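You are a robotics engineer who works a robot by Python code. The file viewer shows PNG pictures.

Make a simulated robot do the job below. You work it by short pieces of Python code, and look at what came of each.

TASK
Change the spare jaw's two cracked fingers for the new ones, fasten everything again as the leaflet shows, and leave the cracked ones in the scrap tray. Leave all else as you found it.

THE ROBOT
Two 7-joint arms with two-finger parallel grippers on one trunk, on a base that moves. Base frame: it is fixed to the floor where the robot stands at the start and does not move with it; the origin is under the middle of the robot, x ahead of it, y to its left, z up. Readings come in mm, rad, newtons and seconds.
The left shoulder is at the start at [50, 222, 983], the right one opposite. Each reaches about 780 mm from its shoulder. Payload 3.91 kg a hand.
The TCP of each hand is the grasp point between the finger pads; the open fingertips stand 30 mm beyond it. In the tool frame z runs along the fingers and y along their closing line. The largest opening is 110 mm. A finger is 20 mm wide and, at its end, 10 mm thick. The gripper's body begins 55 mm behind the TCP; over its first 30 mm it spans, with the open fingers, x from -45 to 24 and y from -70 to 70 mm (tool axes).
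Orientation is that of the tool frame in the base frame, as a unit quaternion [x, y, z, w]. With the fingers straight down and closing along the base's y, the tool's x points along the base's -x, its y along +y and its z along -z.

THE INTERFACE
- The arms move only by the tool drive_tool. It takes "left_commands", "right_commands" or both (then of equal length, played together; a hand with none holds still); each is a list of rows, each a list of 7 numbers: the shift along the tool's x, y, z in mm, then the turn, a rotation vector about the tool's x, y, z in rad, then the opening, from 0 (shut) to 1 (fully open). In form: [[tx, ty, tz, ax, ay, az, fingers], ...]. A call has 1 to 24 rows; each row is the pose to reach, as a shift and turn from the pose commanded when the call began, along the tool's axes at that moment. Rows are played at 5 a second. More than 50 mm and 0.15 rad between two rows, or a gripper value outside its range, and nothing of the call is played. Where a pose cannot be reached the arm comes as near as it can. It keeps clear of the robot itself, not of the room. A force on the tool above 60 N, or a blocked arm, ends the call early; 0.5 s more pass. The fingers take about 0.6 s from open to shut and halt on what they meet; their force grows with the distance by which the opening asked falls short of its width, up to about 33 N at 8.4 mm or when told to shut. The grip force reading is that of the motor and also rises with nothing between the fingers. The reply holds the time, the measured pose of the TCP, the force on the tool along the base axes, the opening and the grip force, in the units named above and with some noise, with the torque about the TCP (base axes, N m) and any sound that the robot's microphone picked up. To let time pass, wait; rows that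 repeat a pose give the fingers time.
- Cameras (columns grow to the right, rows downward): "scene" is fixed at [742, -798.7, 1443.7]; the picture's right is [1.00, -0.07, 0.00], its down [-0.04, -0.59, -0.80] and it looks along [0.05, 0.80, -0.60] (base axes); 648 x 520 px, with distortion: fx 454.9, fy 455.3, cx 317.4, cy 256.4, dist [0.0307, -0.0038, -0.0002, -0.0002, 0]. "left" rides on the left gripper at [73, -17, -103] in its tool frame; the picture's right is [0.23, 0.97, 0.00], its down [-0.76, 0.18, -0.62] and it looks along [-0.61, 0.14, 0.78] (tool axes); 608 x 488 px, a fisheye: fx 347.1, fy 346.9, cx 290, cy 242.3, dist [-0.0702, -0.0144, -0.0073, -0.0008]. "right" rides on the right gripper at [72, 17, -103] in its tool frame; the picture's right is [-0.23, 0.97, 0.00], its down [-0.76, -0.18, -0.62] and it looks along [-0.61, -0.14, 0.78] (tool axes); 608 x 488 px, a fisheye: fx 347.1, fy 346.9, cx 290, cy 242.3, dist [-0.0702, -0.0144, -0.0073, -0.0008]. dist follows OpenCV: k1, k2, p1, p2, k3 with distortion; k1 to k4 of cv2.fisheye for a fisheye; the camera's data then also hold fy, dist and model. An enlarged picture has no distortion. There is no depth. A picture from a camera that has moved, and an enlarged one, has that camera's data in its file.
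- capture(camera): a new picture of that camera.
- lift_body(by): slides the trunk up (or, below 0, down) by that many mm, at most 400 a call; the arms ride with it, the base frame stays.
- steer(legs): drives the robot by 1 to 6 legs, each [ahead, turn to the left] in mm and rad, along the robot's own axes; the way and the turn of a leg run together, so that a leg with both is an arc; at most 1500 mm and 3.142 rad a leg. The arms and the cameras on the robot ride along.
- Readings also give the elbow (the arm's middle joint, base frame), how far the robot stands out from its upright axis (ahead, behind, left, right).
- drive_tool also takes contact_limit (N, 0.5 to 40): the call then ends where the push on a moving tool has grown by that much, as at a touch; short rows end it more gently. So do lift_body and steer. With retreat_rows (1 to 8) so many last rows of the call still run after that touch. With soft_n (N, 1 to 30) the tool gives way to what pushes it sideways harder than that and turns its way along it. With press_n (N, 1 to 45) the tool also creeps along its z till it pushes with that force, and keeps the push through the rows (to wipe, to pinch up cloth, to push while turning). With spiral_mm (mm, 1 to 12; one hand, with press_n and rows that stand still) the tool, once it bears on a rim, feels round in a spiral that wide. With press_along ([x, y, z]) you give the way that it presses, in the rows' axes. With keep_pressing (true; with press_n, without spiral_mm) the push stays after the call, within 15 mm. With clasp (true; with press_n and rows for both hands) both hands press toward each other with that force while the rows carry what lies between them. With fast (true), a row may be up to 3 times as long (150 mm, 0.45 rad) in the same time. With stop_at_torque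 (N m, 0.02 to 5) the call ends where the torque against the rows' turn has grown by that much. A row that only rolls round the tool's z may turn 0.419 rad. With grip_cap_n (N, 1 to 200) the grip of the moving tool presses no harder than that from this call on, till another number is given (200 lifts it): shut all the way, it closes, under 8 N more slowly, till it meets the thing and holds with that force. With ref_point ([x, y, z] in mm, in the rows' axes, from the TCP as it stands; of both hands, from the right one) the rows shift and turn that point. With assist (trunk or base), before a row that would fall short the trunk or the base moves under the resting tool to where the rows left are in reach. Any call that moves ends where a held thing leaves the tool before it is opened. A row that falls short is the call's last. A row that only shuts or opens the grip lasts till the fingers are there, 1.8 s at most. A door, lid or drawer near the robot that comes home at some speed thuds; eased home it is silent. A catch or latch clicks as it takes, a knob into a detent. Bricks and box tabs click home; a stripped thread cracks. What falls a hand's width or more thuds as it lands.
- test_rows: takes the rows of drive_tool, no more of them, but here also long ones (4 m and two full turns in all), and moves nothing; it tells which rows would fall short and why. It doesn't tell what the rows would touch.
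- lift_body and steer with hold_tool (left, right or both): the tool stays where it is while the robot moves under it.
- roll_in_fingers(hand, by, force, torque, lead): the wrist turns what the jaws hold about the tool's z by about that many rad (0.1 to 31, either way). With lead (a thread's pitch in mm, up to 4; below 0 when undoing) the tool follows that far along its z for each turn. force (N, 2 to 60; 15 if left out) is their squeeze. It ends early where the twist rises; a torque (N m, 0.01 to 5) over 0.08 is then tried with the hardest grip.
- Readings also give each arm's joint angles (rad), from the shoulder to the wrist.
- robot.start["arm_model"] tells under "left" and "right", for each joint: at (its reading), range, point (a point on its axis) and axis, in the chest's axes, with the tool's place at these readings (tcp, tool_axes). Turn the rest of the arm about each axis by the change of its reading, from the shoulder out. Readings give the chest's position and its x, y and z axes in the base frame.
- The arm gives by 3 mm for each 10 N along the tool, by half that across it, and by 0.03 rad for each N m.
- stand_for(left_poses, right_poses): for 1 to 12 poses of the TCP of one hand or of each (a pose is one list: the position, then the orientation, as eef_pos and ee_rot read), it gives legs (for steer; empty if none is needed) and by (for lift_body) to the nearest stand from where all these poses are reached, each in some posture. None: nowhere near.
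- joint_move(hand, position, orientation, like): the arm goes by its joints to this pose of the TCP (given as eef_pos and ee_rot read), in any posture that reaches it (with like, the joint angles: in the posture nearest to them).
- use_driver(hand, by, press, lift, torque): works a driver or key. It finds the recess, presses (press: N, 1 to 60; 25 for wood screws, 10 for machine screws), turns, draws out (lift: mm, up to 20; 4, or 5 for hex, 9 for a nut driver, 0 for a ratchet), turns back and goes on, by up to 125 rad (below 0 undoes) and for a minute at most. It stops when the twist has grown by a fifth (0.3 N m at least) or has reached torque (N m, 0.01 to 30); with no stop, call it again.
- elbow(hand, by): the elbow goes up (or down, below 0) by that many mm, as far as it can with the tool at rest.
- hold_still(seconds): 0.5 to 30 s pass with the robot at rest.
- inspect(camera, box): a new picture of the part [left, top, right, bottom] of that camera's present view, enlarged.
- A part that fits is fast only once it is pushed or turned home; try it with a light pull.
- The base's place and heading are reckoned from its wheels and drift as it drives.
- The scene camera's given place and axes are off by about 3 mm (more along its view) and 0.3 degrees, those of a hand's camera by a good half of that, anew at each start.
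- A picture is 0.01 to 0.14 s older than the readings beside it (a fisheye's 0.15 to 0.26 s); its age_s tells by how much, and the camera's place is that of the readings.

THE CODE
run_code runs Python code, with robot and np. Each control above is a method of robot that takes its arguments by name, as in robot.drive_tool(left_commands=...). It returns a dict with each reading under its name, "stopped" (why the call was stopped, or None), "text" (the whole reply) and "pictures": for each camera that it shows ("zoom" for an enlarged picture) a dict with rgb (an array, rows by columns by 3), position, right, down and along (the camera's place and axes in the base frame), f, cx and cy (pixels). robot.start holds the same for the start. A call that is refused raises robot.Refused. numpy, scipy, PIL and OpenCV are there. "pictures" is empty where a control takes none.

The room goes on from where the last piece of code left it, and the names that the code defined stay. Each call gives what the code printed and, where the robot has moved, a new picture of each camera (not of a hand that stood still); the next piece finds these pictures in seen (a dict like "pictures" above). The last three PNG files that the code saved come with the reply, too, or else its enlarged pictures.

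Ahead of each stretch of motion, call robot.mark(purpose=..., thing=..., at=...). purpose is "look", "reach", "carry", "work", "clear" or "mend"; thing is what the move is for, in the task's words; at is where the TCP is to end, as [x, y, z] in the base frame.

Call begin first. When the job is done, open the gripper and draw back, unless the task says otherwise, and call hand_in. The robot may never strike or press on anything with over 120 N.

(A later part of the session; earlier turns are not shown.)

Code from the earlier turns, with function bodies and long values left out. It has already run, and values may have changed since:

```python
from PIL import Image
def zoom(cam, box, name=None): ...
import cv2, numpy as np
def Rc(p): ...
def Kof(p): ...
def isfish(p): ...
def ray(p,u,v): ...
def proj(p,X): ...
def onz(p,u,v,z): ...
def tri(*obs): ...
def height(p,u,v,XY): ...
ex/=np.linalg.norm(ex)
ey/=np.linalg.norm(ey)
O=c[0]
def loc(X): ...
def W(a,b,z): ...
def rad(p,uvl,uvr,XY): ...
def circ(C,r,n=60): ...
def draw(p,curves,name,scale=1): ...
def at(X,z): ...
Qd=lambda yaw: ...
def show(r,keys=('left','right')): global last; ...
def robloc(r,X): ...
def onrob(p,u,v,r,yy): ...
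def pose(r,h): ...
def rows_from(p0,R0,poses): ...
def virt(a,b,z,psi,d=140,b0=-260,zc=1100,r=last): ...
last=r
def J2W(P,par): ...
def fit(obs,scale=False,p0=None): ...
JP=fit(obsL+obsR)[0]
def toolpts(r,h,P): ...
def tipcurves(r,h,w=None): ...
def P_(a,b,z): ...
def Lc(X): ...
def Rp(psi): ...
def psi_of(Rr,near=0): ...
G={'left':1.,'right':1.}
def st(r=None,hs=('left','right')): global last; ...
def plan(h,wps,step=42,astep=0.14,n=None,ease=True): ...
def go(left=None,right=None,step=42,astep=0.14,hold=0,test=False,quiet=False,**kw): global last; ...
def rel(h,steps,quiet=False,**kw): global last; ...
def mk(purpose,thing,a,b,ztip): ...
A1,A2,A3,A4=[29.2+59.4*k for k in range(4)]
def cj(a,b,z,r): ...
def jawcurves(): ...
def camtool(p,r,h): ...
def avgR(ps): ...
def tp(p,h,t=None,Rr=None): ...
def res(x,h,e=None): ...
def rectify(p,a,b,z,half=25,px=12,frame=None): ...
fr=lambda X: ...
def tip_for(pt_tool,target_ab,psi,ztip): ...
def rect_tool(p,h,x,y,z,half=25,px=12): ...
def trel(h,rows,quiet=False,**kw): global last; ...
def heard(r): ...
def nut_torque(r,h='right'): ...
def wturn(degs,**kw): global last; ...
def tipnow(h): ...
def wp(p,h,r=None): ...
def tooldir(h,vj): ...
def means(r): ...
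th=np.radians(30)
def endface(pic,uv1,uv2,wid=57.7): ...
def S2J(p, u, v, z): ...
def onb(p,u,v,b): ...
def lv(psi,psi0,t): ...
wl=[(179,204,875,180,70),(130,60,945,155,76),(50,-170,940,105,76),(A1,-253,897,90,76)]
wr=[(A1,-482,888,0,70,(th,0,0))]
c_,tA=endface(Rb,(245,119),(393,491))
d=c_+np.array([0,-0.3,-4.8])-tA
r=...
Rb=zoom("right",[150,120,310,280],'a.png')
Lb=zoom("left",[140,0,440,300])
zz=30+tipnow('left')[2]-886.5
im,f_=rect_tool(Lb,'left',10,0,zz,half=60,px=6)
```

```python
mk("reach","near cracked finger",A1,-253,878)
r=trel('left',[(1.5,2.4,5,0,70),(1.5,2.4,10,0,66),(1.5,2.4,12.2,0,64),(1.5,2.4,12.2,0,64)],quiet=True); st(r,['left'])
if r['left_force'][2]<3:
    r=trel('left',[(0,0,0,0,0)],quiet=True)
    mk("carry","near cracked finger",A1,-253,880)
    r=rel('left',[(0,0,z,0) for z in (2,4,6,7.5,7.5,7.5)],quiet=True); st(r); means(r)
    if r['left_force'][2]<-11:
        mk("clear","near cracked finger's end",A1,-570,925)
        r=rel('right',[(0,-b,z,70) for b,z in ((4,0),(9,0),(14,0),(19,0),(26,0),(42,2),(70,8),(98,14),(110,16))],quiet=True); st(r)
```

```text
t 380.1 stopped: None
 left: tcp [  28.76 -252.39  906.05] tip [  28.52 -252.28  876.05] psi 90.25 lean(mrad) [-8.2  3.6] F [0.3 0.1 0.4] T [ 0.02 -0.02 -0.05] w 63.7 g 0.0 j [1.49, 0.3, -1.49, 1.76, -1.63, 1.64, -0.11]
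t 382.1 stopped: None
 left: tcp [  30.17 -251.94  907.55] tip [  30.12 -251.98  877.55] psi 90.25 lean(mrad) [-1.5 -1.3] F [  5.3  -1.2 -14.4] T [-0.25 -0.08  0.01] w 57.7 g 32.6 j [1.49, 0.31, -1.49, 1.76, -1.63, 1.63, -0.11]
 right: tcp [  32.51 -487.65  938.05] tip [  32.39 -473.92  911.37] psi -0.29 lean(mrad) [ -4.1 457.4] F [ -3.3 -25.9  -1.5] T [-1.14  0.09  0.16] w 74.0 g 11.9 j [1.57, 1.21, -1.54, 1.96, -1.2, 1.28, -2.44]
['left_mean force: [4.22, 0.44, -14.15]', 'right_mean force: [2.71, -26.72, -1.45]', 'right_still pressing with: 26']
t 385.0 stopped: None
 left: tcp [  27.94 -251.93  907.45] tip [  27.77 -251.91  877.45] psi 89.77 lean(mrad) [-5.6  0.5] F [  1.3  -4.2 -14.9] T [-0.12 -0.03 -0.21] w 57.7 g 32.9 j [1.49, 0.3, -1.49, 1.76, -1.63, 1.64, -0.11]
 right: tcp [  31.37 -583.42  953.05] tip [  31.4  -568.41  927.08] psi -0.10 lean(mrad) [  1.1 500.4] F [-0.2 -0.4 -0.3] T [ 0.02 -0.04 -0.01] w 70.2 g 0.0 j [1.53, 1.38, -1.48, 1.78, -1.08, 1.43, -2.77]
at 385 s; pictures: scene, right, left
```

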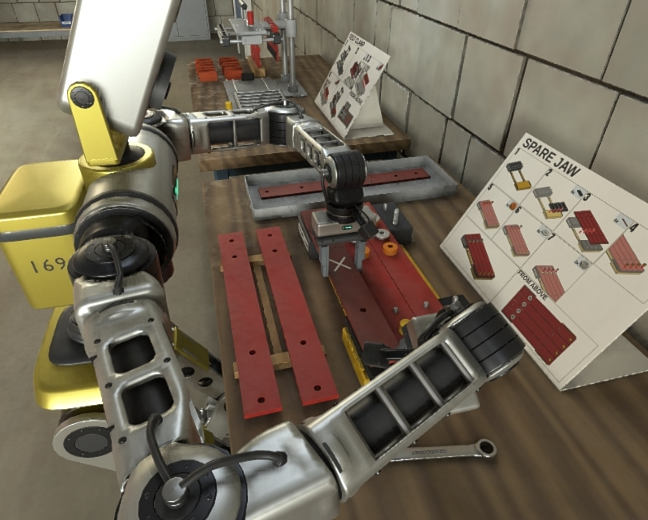

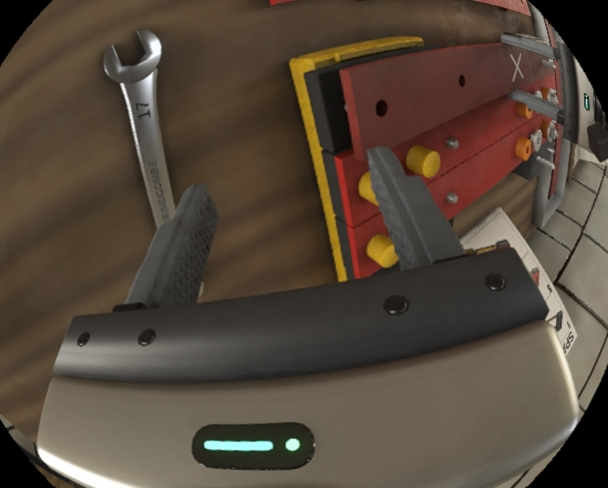

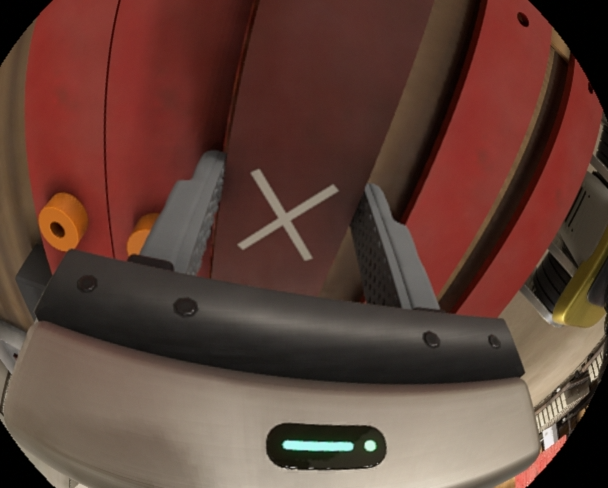

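```python
mk("carry","near cracked finger",A1,-253,925)
r=rel('left',[(1.0,-1.6,z,0) for z in (1,4,8,12,16,20,25,30,36,42,48)],contact_limit=9); means(r)
sc=zoom("scene",[280,180,440,400],'c.png')
```

```text
t 388.4 stopped: None
 left: tcp [  30.19 -253.47  963.15] tip [  30.02 -253.37  933.15] psi 90.25 lean(mrad) [-5.4  3.3] F [  0.4  -1.  -17.6] T [ 0.01 -0.01  0.03] w 57.7 g 33.0 j [1.58, 0.28, -1.42, 1.74, -1.53, 1.73, -0.1]
[]
at 388 s; pictures: scene, left, c.png
```

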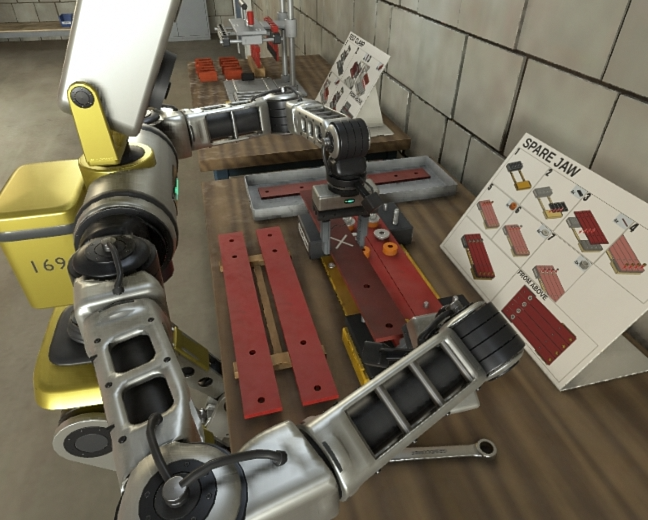

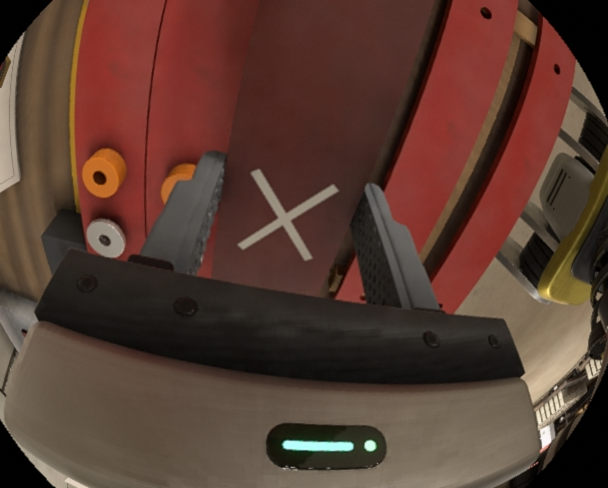

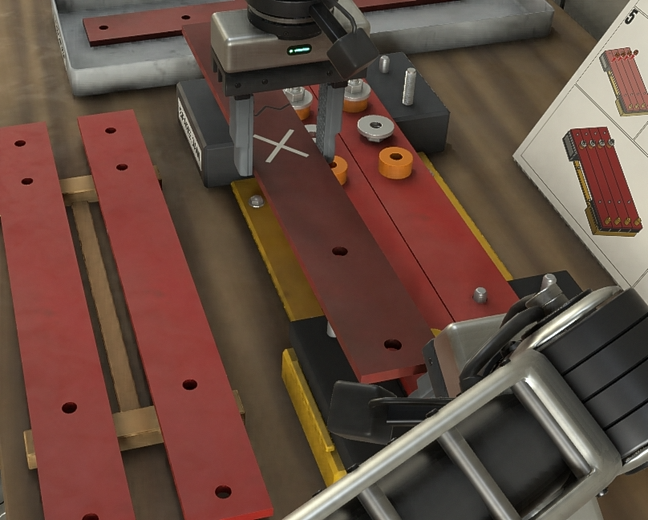

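```python
pts=[onb(sc,*uv,b) for uv,b in (((181,25),0),((340,251),-386),((393,344),-486))]; print(np.round(pts,1))
tl=float(np.clip((pts[2][2]-pts[0][2])/486,0.03,0.06)); print(tl)
G['left']=0
w=[(50,-170,948,92,0,lv(92,90,tl*0.6)),(105,-30,950,118,0,lv(118,90,tl)),(165,90,935,162,0,lv(162,90,tl)),(179,129,897,180,0,lv(180,90,tl)),(179,130,850,180,0,lv(180,90,tl))]
go(left=w,test=True,step=30,astep=0.11)
mk("carry","near cracked finger to the scrap tray",179,130,824)
r=go(left=w,step=30,astep=0.11,hold=2)
sc=zoom("scene",[235,120,470,235],'c.png')
```

```text
[[  -1.     0.   929.7]
 [  28.9 -386.   946. ]
 [  29.1 -486.   950.4]]
0.04272210476090764
21 rows; every row is in reach
t 393.7 stopped: None
 left: tcp [179.02 129.24 879.25] tip [177.77 129.36 849.28] psi 179.78 lean(mrad) [-41.8   4. ] F [ -0.2   0.4 -18. ] T [-0.   -0.02  0.  ] w 57.7 g 33.3 j [1.43, 0.83, -1.41, 1.05, -1.68, 1.61, 0.21]
at 394 s; pictures: scene, left, c.png
```

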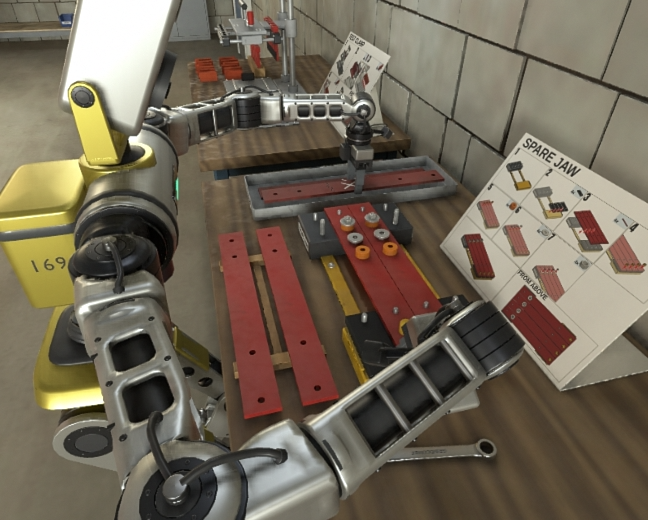

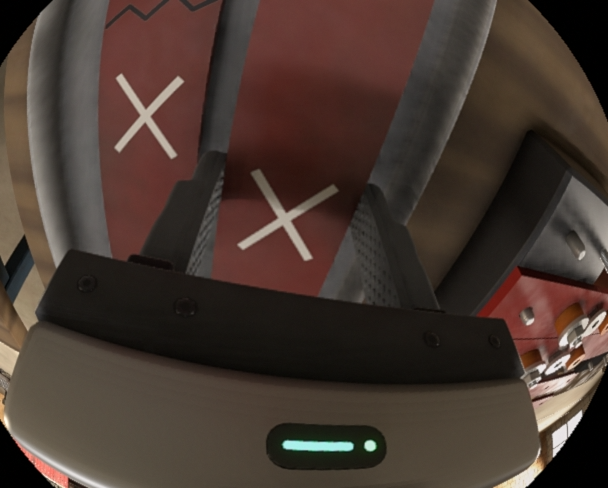

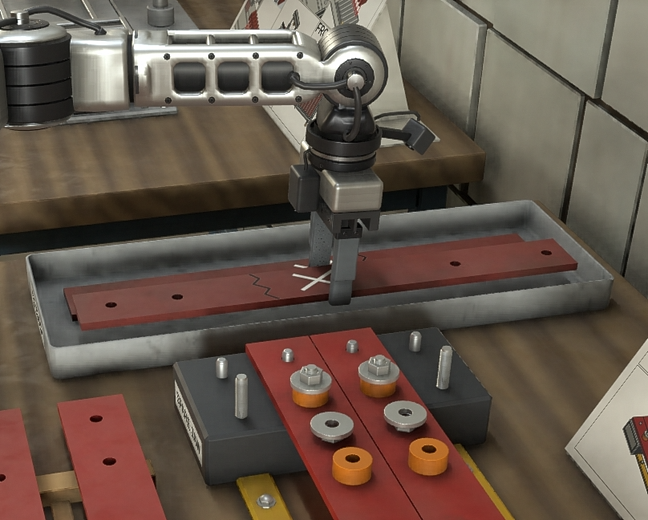

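```python
r=rel('left',[(0,0,-z,0) for z in (6,12,18,23,26,29,32,35,38)],contact_limit=16); means(r)
if r['left_force'][2]>-16.5:
    mk("clear","near cracked finger",179,130,880)
    r=rel('left',[(0,0,-3,0),(0,0,-3,65),(0,0,-3,65)])
sc=zoom("scene",[235,120,470,235],'c.png')
```

```text
t 396.3 stopped: stopped in row 9 (left hand): the force on the tool changed by as much as was asked; the commanded pose now lies on the row's line, as far along as the tool got
 left: tcp [180.48 128.35 852.15] tip [179.21 128.35 822.18] psi 179.66 lean(mrad) [-42.2   0.1] F [ -1.5   2.  -11.2] T [ 0.    0.01 -0.02] w 57.7 g 33.3 j [1.38, 0.82, -1.41, 1.02, -1.68, 1.55, 0.2]
[]
t 397.2 stopped: None
 left: tcp [182.09 125.6  852.65] tip [181.07 125.58 822.67] psi 179.54 lean(mrad) [-34.2  -0.7] F [ 0.6 -0.7  2.2] T [ 0.09 -0.04 -0.01] w 64.4 g 0.0 j [1.37, 0.81, -1.41, 1.02, -1.69, 1.55, 0.2]
at 397 s; pictures: scene, left, c.png
```

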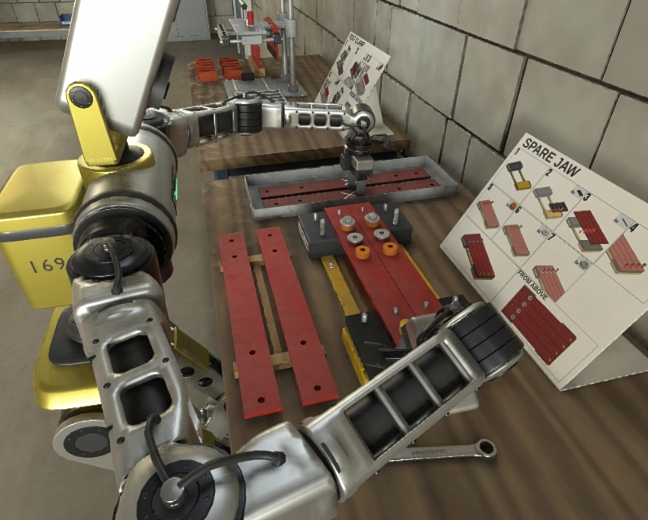

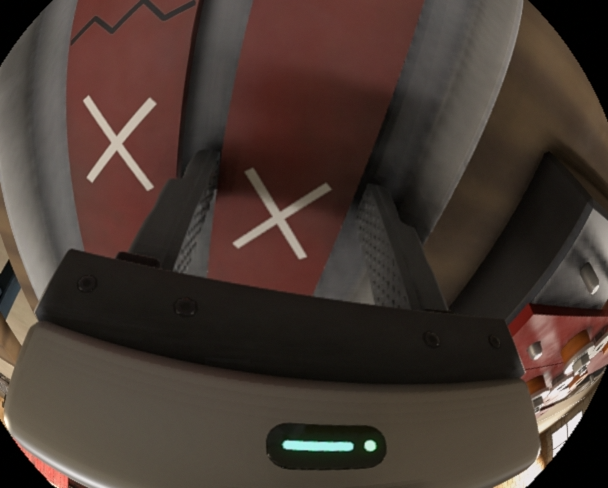

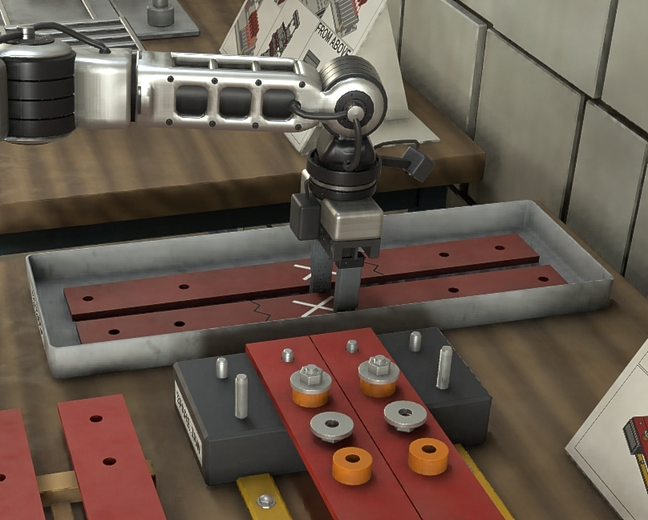

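```python
mk("reach","new finger",-83,-253,860)
wl=[(181,126,880,180,66),(187,60,965,140,50),(190,-25,992,90,44)]
wr=[(-15,-450,945,-35,72,(0.25,0,0)),(-75,-290,915,-80,72),(-83,-253,860,-90,72)]
go(left=wl,right=wr,test=True)
r=go(left=wl,right=wr,step=42,hold=2)
Rb=zoom("right",[140,0,440,300]); zz=30+tipnow('right')[2]-842.5
im,f_=rect_tool(Rb,'right',10,0,zz,half=60,px=6); Image.fromarray(im).save('b.png'); print(zz)
Rh=zoom("right",[70,0,510,10],'a.png')
```

```text
14 rows; every row is in reach
t 401.3 stopped: None
 left: tcp [ 191.55  -21.98 1017.35] tip [191.43 -21.92 987.35] psi 90.41 lean(mrad) [-4.1  1.8] F [ 0.2 -0.1  0.3] T [-0.01 -0.01  0.02] w 43.9 g 0.0 j [1.66, 0.58, -1.35, 1.13, -1.61, 1.85, -1.0]
 right: tcp [ -84.5  -252.7   889.05] tip [ -84.61 -252.57  859.05] psi -89.66 lean(mrad) [-3.8  4.6] F [-0.   0.3  0.1] T [ 0.01 -0.01 -0.02] w 71.5 g 0.1 j [1.68, 0.23, -1.74, 2.1, -1.56, 1.39, 0.28]
46.55139058051577
at 401 s; pictures: scene, right, left, b.png, a.png
```

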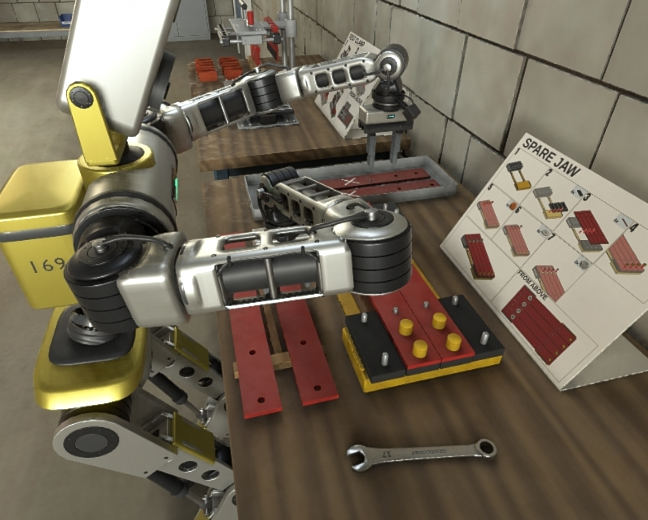

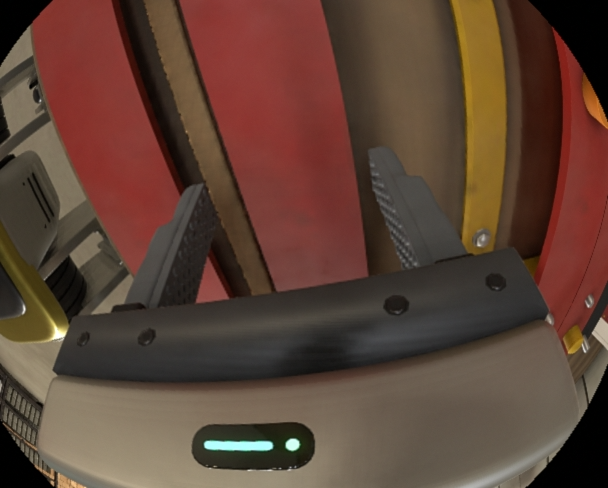

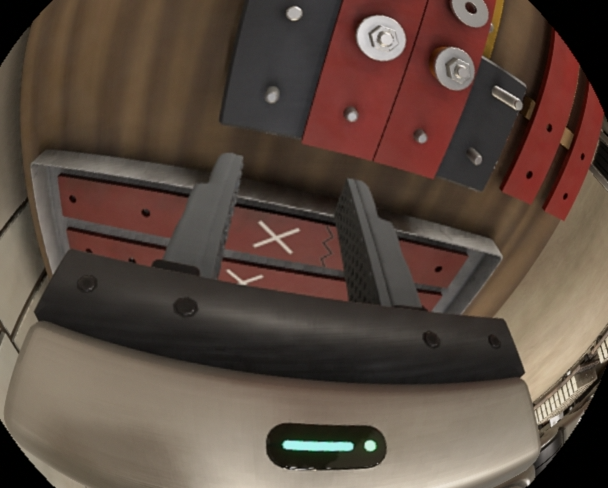

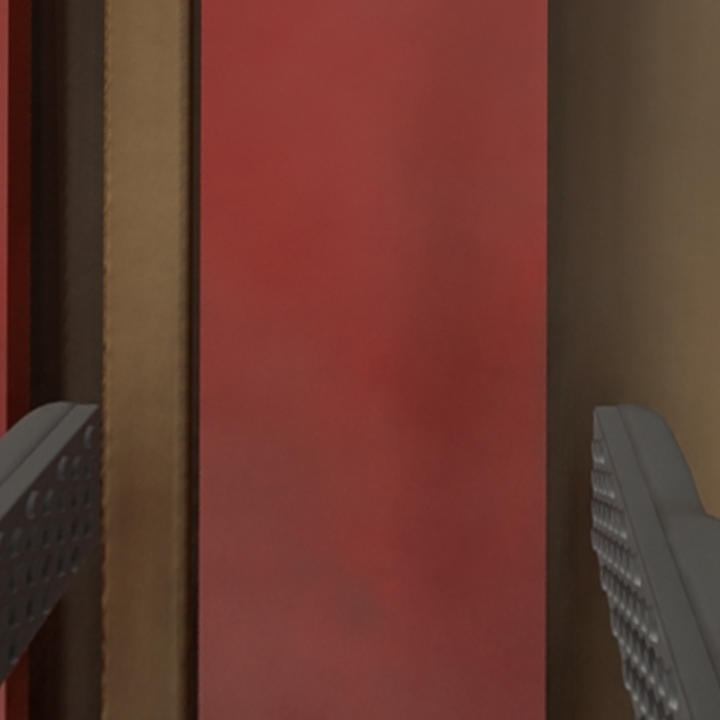

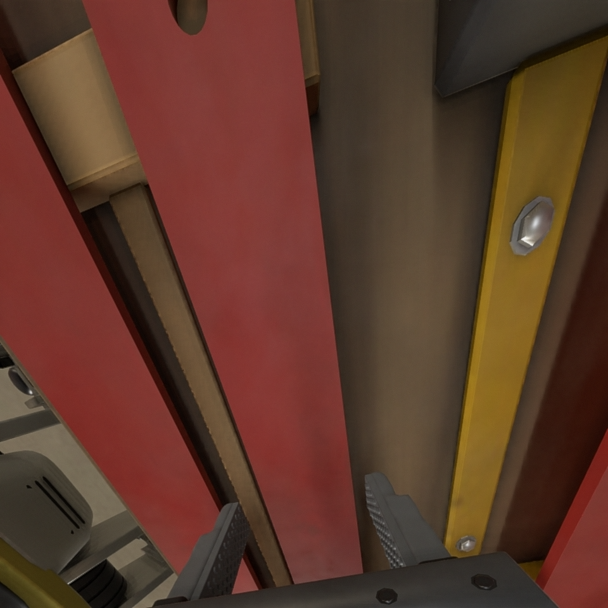

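```python
q=tp(Rh,'right'); print('hole near edge',onz(q,192,34,zz))
p1=zoom("scene",[340,303,420,380]); p4=zoom("scene",[435,285,515,360])
fr=lambda X:np.c_[O[0]+X[:,0]*ex[0]+X[:,1]*ey[0],O[1]+X[:,0]*ex[1]+X[:,1]*ey[1],X[:,2]]
def scc(a,b,z,r): return fr(circ([a,b,z],r))
draw(p1,[scc(a,-386.5,881.3,3) for a in (29.5,88.95)]+[scc(29.6,-486.6,889.3,3),scc(29.6,-486.6,865.3,5),scc(29.5,-386.5,865.3,5)],'a.png')
draw(p4,[scc(a,-386.5,881.3,3) for a in (148.5,207.95)]+[scc(208.1,-486.6,889.3,3),scc(208.1,-486.6,865.3,5),scc(207.95,-386.5,865.3,5)],'b.png')
Ls=zoom("left",[235,0,345,110],'c.png'); ls_=last
```

```text
hole near edge [147.529   1.531  46.551]
at 401 s; pictures: a.png, b.png, c.png
```

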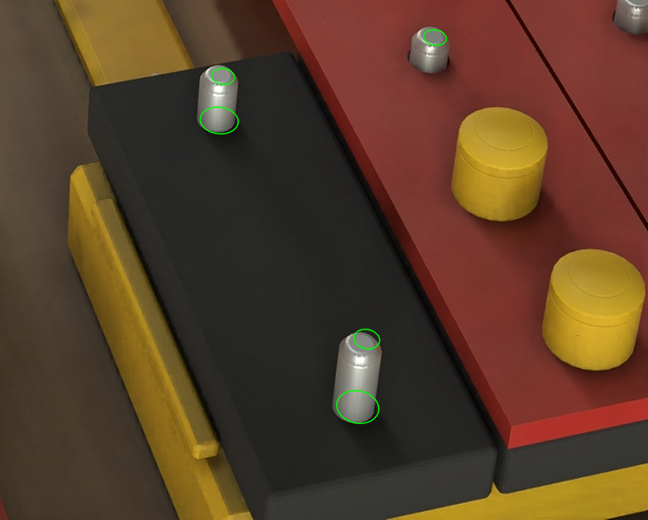

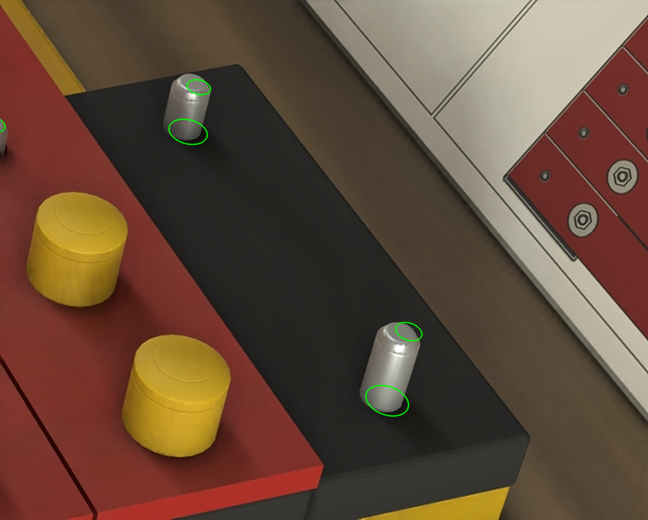

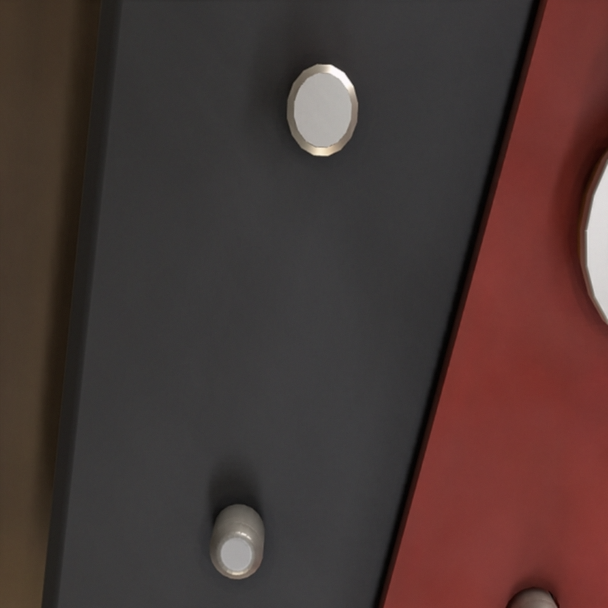

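```python
mk("reach","new finger",-83,-253,836.5)
r=trel('right',[(-1.3,2.3,8,0.003,70),(-1.3,2.3,16,0.003,67),(-1.3,2.3,21,0.003,65),(-1.3,2.3,22.6,0.003,64),(-1.3,2.3,22.6,0.003,64),(-1.3,2.3,22.6,0.003,64)])
Rb=zoom("right",[140,0,440,300]); zz=24
im,f_=rect_tool(Rb,'right',10,0,zz,half=45,px=9); Image.fromarray(im).save('b.png')
```

```text
t 402.6 stopped: None
 right: tcp [ -81.82 -255.76  865.85] tip [ -81.86 -255.71  835.85] psi -90.23 lean(mrad) [-1.3  1.5] F [ 0.6 -0.1  0.4] T [-0.01  0.02  0.02] w 64.4 g 0.1 j [1.63, 0.23, -1.79, 2.09, -1.62, 1.36, 0.29]
at 403 s; pictures: scene, right, b.png
```

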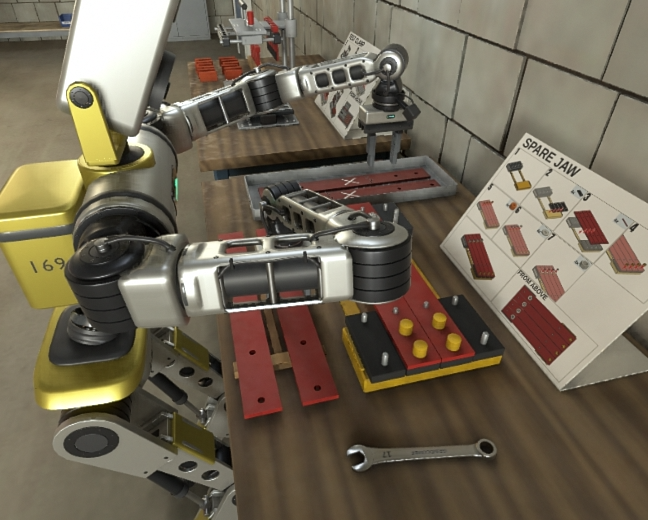

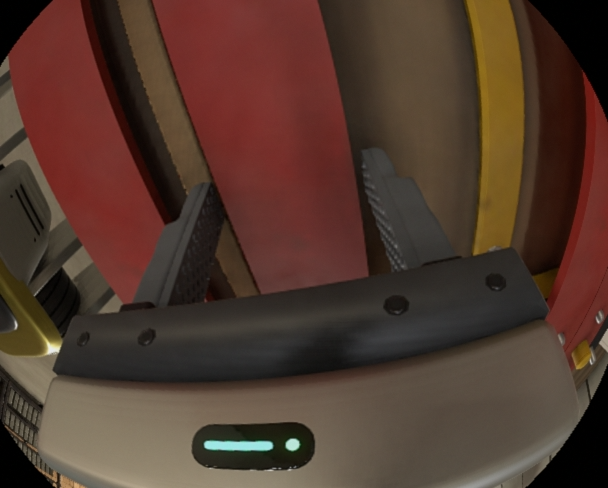

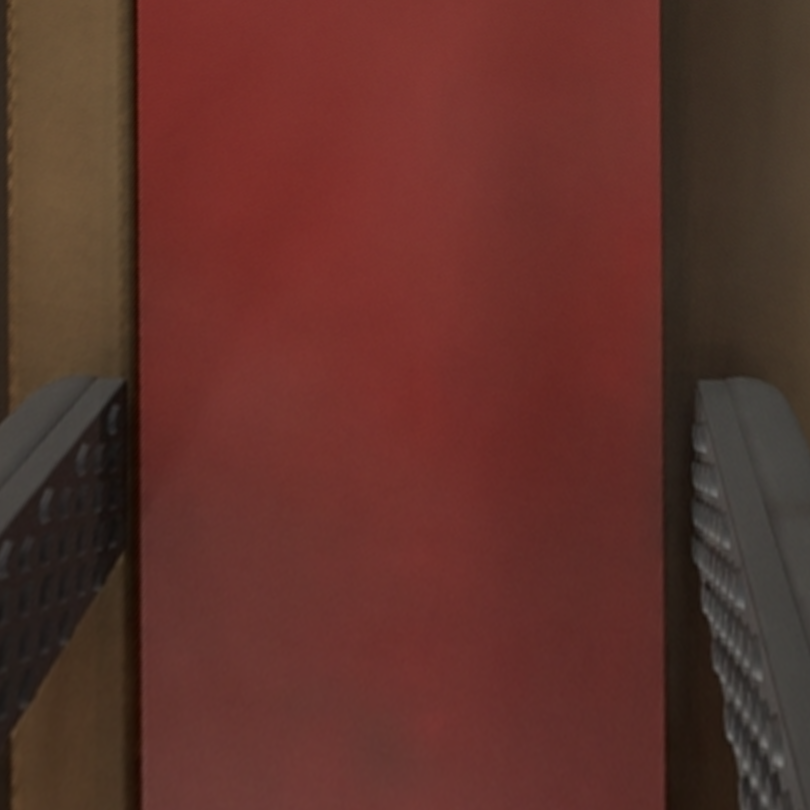

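```python
r=trel('right',[(0,-0.3,0,-0.005,0)])
mk("carry","new finger to the far place",206.5,-252.5,915)
r=rel('right',[(0,0,z,0) for z in (2,5,9,15,24,24)]); means(r)
Rb=zoom("right",[140,0,440,300])
im,f_=rect_tool(Rb,'right',10,0,24,half=45,px=9); Image.fromarray(im).save('b.png')
```

```text
t 403.4 stopped: None
 right: tcp [ -82.19 -255.59  865.85] tip [ -82.23 -255.54  835.85] psi -89.75 lean(mrad) [-1.3  1.5] F [ 0.7 -0.2  0.4] T [-0.   -0.01 -0.06] w 57.5 g 33.4 j [1.63, 0.23, -1.79, 2.09, -1.62, 1.36, 0.28]
t 405.0 stopped: None
 right: tcp [ -82.56 -256.43  889.75] tip [ -82.64 -256.42  859.75] psi -89.75 lean(mrad) [-2.8  0.3] F [  0.    0.1 -17.8] T [-0.02 -0.02 -0.01] w 57.5 g 32.8 j [1.67, 0.24, -1.74, 2.1, -1.56, 1.4, 0.27]
[]
at 405 s; pictures: scene, right, b.png
```

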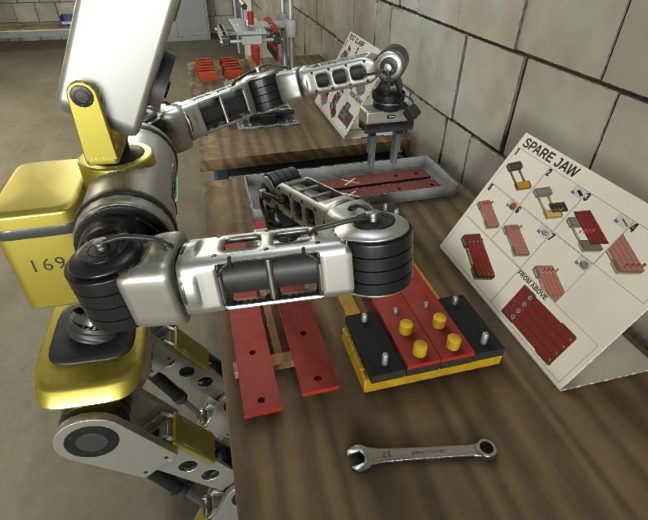

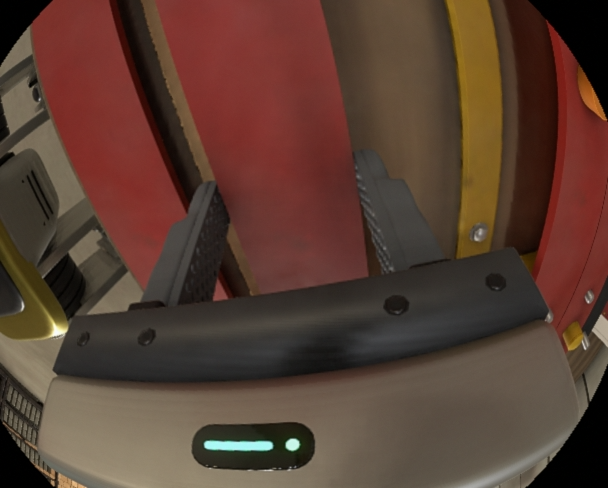

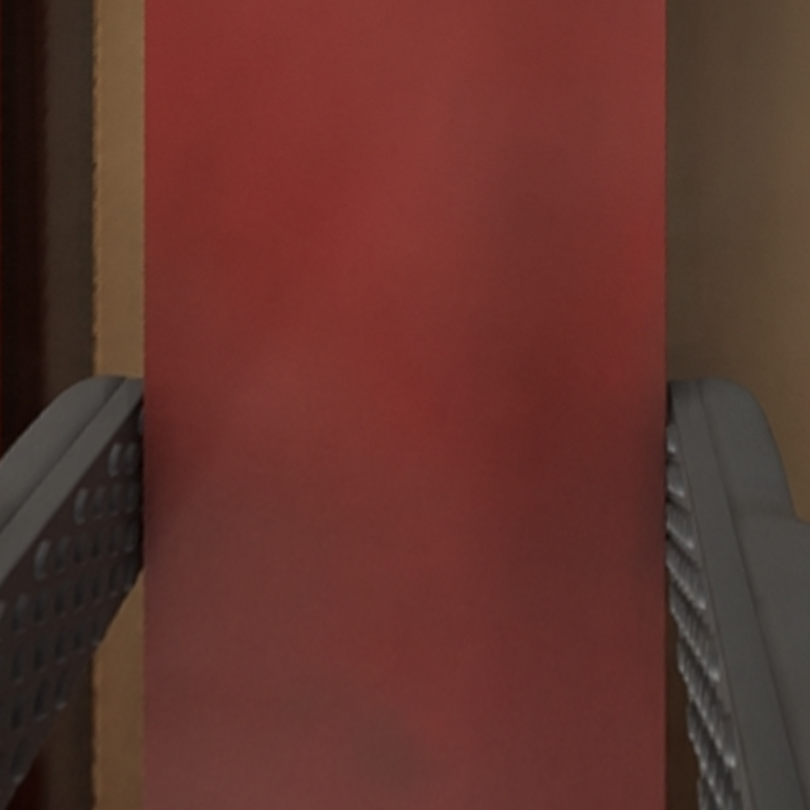

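```python
G['right']=0
w=[(-78,-255,905,-90,0),(-30,-254,938,-90,0),(150,-253,938,-90,0),(202,-253,930,-90,0),(206.5,-253,917,-90,0)]
go(right=w,test=True,step=32)
r=go(right=w,step=32,hold=3)
Lh=zoom("left",[235,0,345,110],'a.png')
Rb=zoom("right",[70,0,510,60],'b.png')
sc=zoom("scene",[435,265,535,375],'c.png')
```

```text
13 rows; every row is in reach
t 408.9 stopped: None
 right: tcp [ 208.06 -252.74  947.55] tip [ 208.11 -252.7   917.55] psi -89.91 lean(mrad) [1.5 1.3] F [ -0.2   1.3 -18.3] T [ 0.02 -0.    0.03] w 57.5 g 33.2 j [1.66, -0.13, -1.65, 0.59, -1.45, 1.6, -0.86]
at 409 s; pictures: scene, right, a.png, b.png, c.png
```

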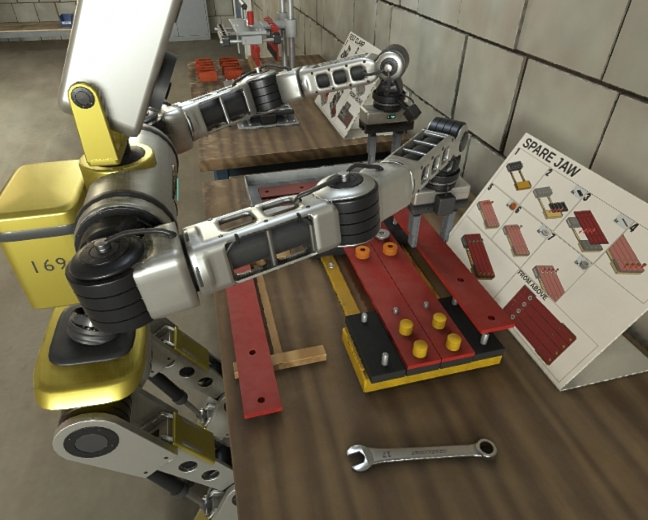

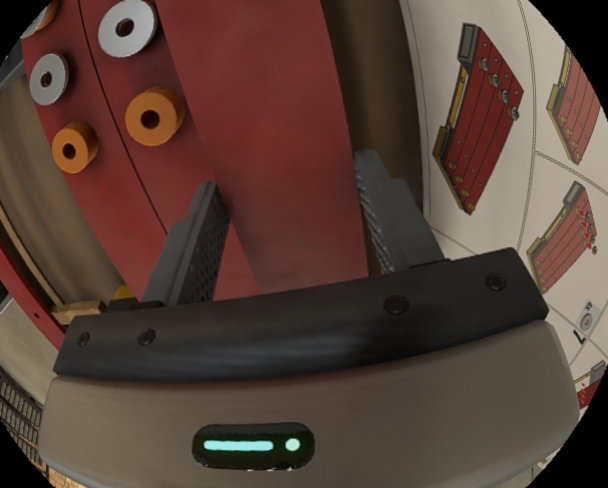

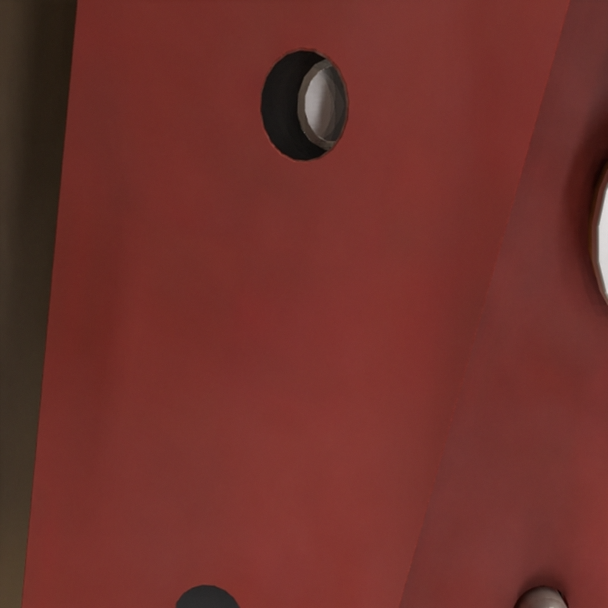

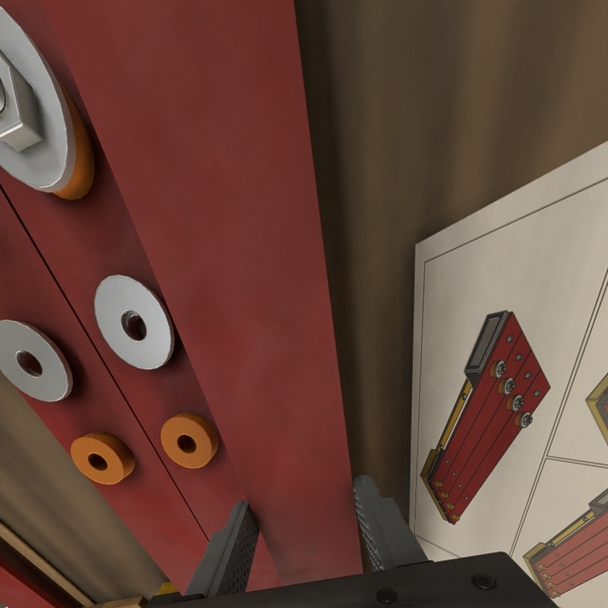

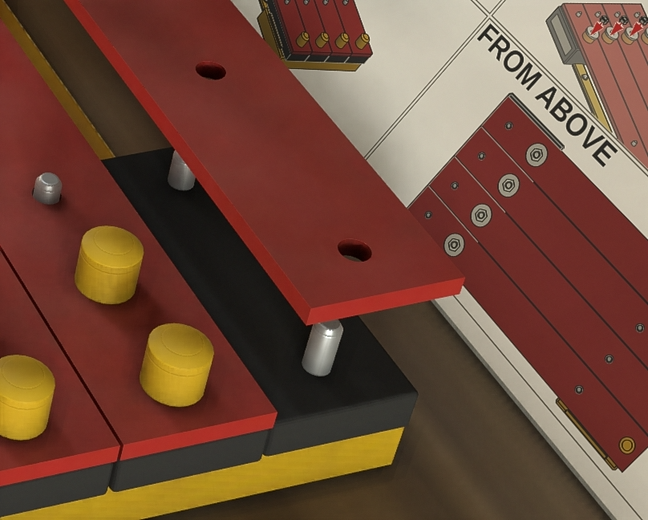

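```python
def back_offset(pic,uvh,uvs,zs_=904.5):
    q=wp(pic,'left'); zh=tipnow('right')[2]+6.2
    h_=Lc(onz(q,*uvh,zh+JP[2])); s_=Lc(onz(q,*uvs,zs_+JP[2])); print('hole',h_,'stud',s_,'stud-hole',(s_-h_)[:2]); return (s_-h_)[:2]
db=back_offset(Lh,(305,104.5),(333.5,104))
# front: holes lie at b=-386.5-db[1], -486.6-db[1] in the scene's own frame
hf=[onb(sc,*uv,b-db[1]) for uv,b in (((210,70.5),-386.4),((354,250.5),-486.6))]; print(np.round(hf,2))
print('pins',loc(onz(p4,186,128,865.3)),loc(onz(p4,383,398,865.3)),'pad1',loc(onz(p1,217,119,865.3)),loc(onz(p1,355.5,407,865.3)))
print('pin now',loc(onz(sc,318,364,865.3)))
q=wp(Lh,'left'); zh=tipnow('right')[2]+6.2
print('edges',[Lc(onz(q,*uv,zh+JP[2])).round(2) for uv in ((76,0),(23,607),(570,0),(402,607))])
```

```text
hole [209.878 -96.618 923.751] stud [205.979 -97.858 904.5  ] stud-hole [-3.899 -1.24 ]
[[ 208.61 -385.16  922.08]
 [ 208.64 -485.36  922.02]]
pins [ 208.575 -385.445  865.3  ] [ 208.125 -485.97   865.3  ] pad1 [  29.572 -386.109  865.3  ] [  29.639 -486.702  865.3  ]
pin now [ 208.752 -485.012  865.3  ]
edges [array([239.03, -99.6 , 923.75]), array([238.64, -26.89, 923.75]), array([ 181.02, -113.62,  923.75]), array([180.64, -40.75, 923.75])]
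at 409 s; pictures: none, as the robot has not moved
```

```python
q=wp(Ls,'left',ls_)
print('before: stud',Lc(onz(q,322.5,110,904.5+JP[2])),'pin',Lc(onz(q,236,555,883.6+JP[2])),'neighbour edge',[Lc(onz(q,*uv,876+JP[2])).round(2) for uv in ((547,0),(388,607))])
Lw=zoom("left",[170,0,470,170]); q=wp(Lw,'left')
def rect_j(q,a,b,z,ha,hb,px):
    ga=a+ha-(np.arange(int(2*ha*px))+0.5)/px; gb=b+hb-(np.arange(int(2*hb*px))+0.5)/px
    aa,bb=np.meshgrid(ga,gb,indexing='ij'); X=np.c_[aa.ravel(),bb.ravel(),np.full(aa.size,z)]
    uv=proj(q,J2W(X,JP)).astype(np.float32).reshape(*aa.shape,2)
    return cv2.remap(np.ascontiguousarray(q['rgb']),uv[...,0],uv[...,1],cv2.INTER_CUBIC)
Image.fromarray(rect_j(q,170,-80,876,90,110,5)).save('a.png')
q=wp(Rb,'right'); Image.fromarray(rect_j(q,170,-220,876,90,110,5)).save('b.png')
```

```text
before: stud [207.382 -97.812 904.5  ] pin [207.153 -32.473 883.6  ] neighbour edge [array([ 177.35, -118.51,  876.  ]), array([176.16, -28.02, 876.  ])]
at 409 s; pictures: a.png, b.png
```

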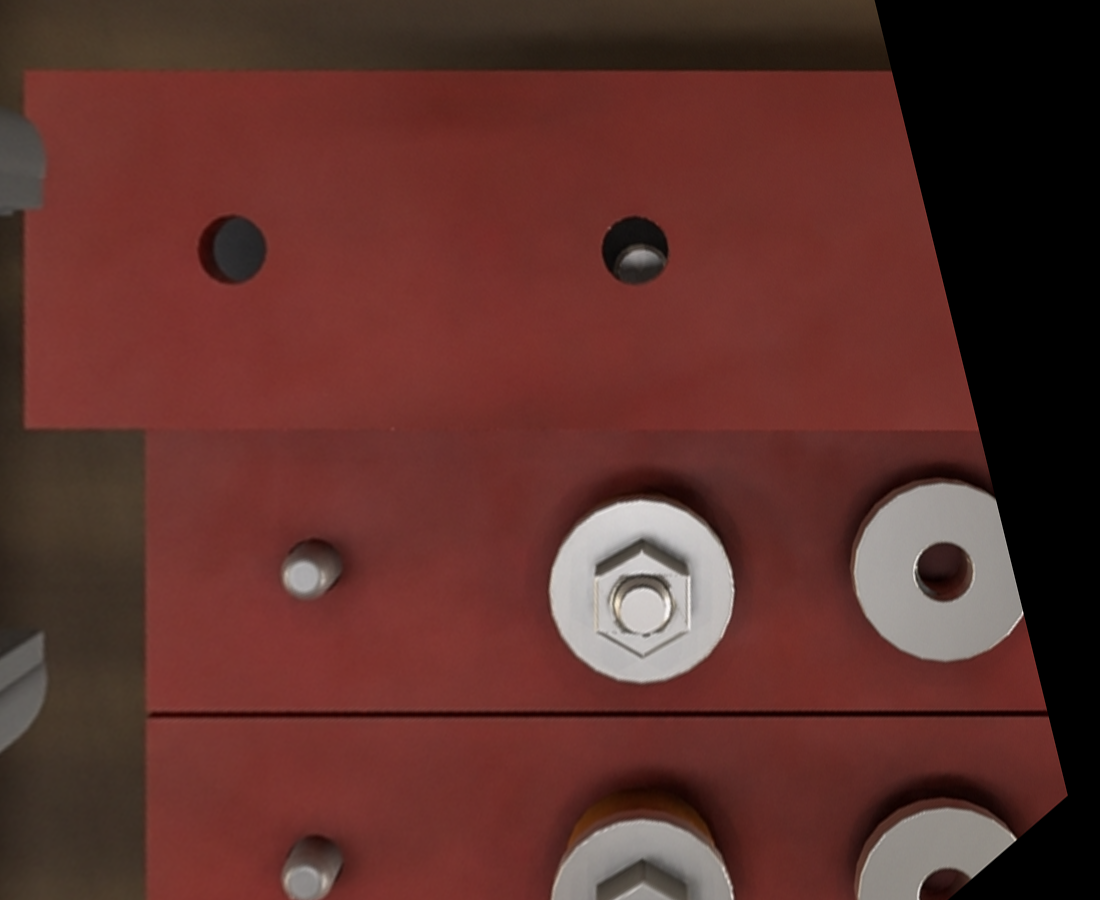

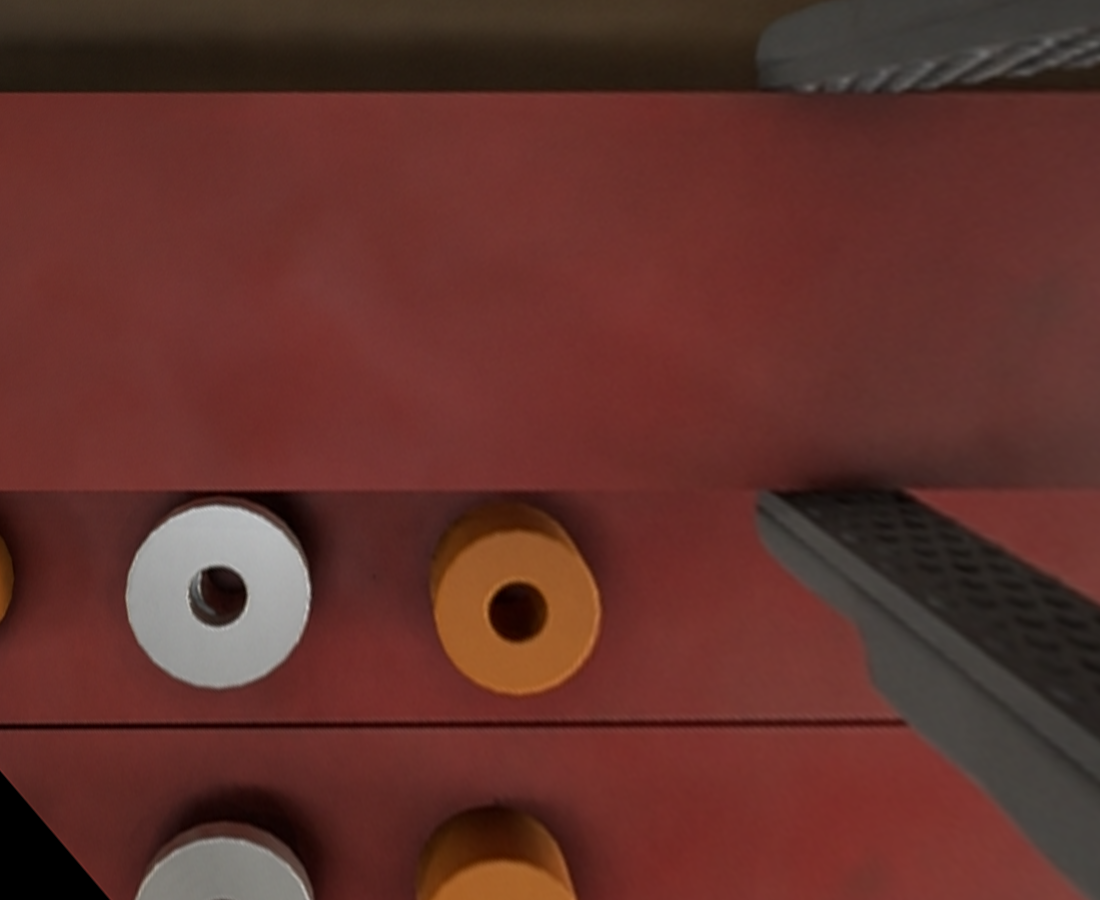

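```python
mk("carry","new finger onto the far stud",204.5,-254,909)
r=rel('right',[(-2,-0.6,-3,0,(0,0,0.001)),(-3.9,-1.2,-6,0,(0,0,0.0015)),(-3.9,-1.2,-8,0,(0,0,0.0015))]+[(-3.9,-1.2,-8,0,(0,0,0.0015))]*3)
Lw=zoom("left",[200,0,400,130]); q=wp(Lw,'left')
Image.fromarray(rect_j(q,195,-75,tipnow('right')[2]+6.2,45,60,10)).save('a.png')
sc=zoom("scene",[435,265,535,375],'c.png')
```

```text
t 410.2 stopped: None
 right: tcp [ 203.24 -252.43  940.55] tip [ 203.28 -252.4   910.55] psi -90.07 lean(mrad) [1.5 1.3] F [  0.3   0.4 -18.7] T [-0.04  0.03 -0.01] w 57.5 g 32.9 j [1.66, -0.09, -1.65, 0.68, -1.45, 1.58, -0.82]
at 410 s; pictures: scene, right, a.png, c.png
```

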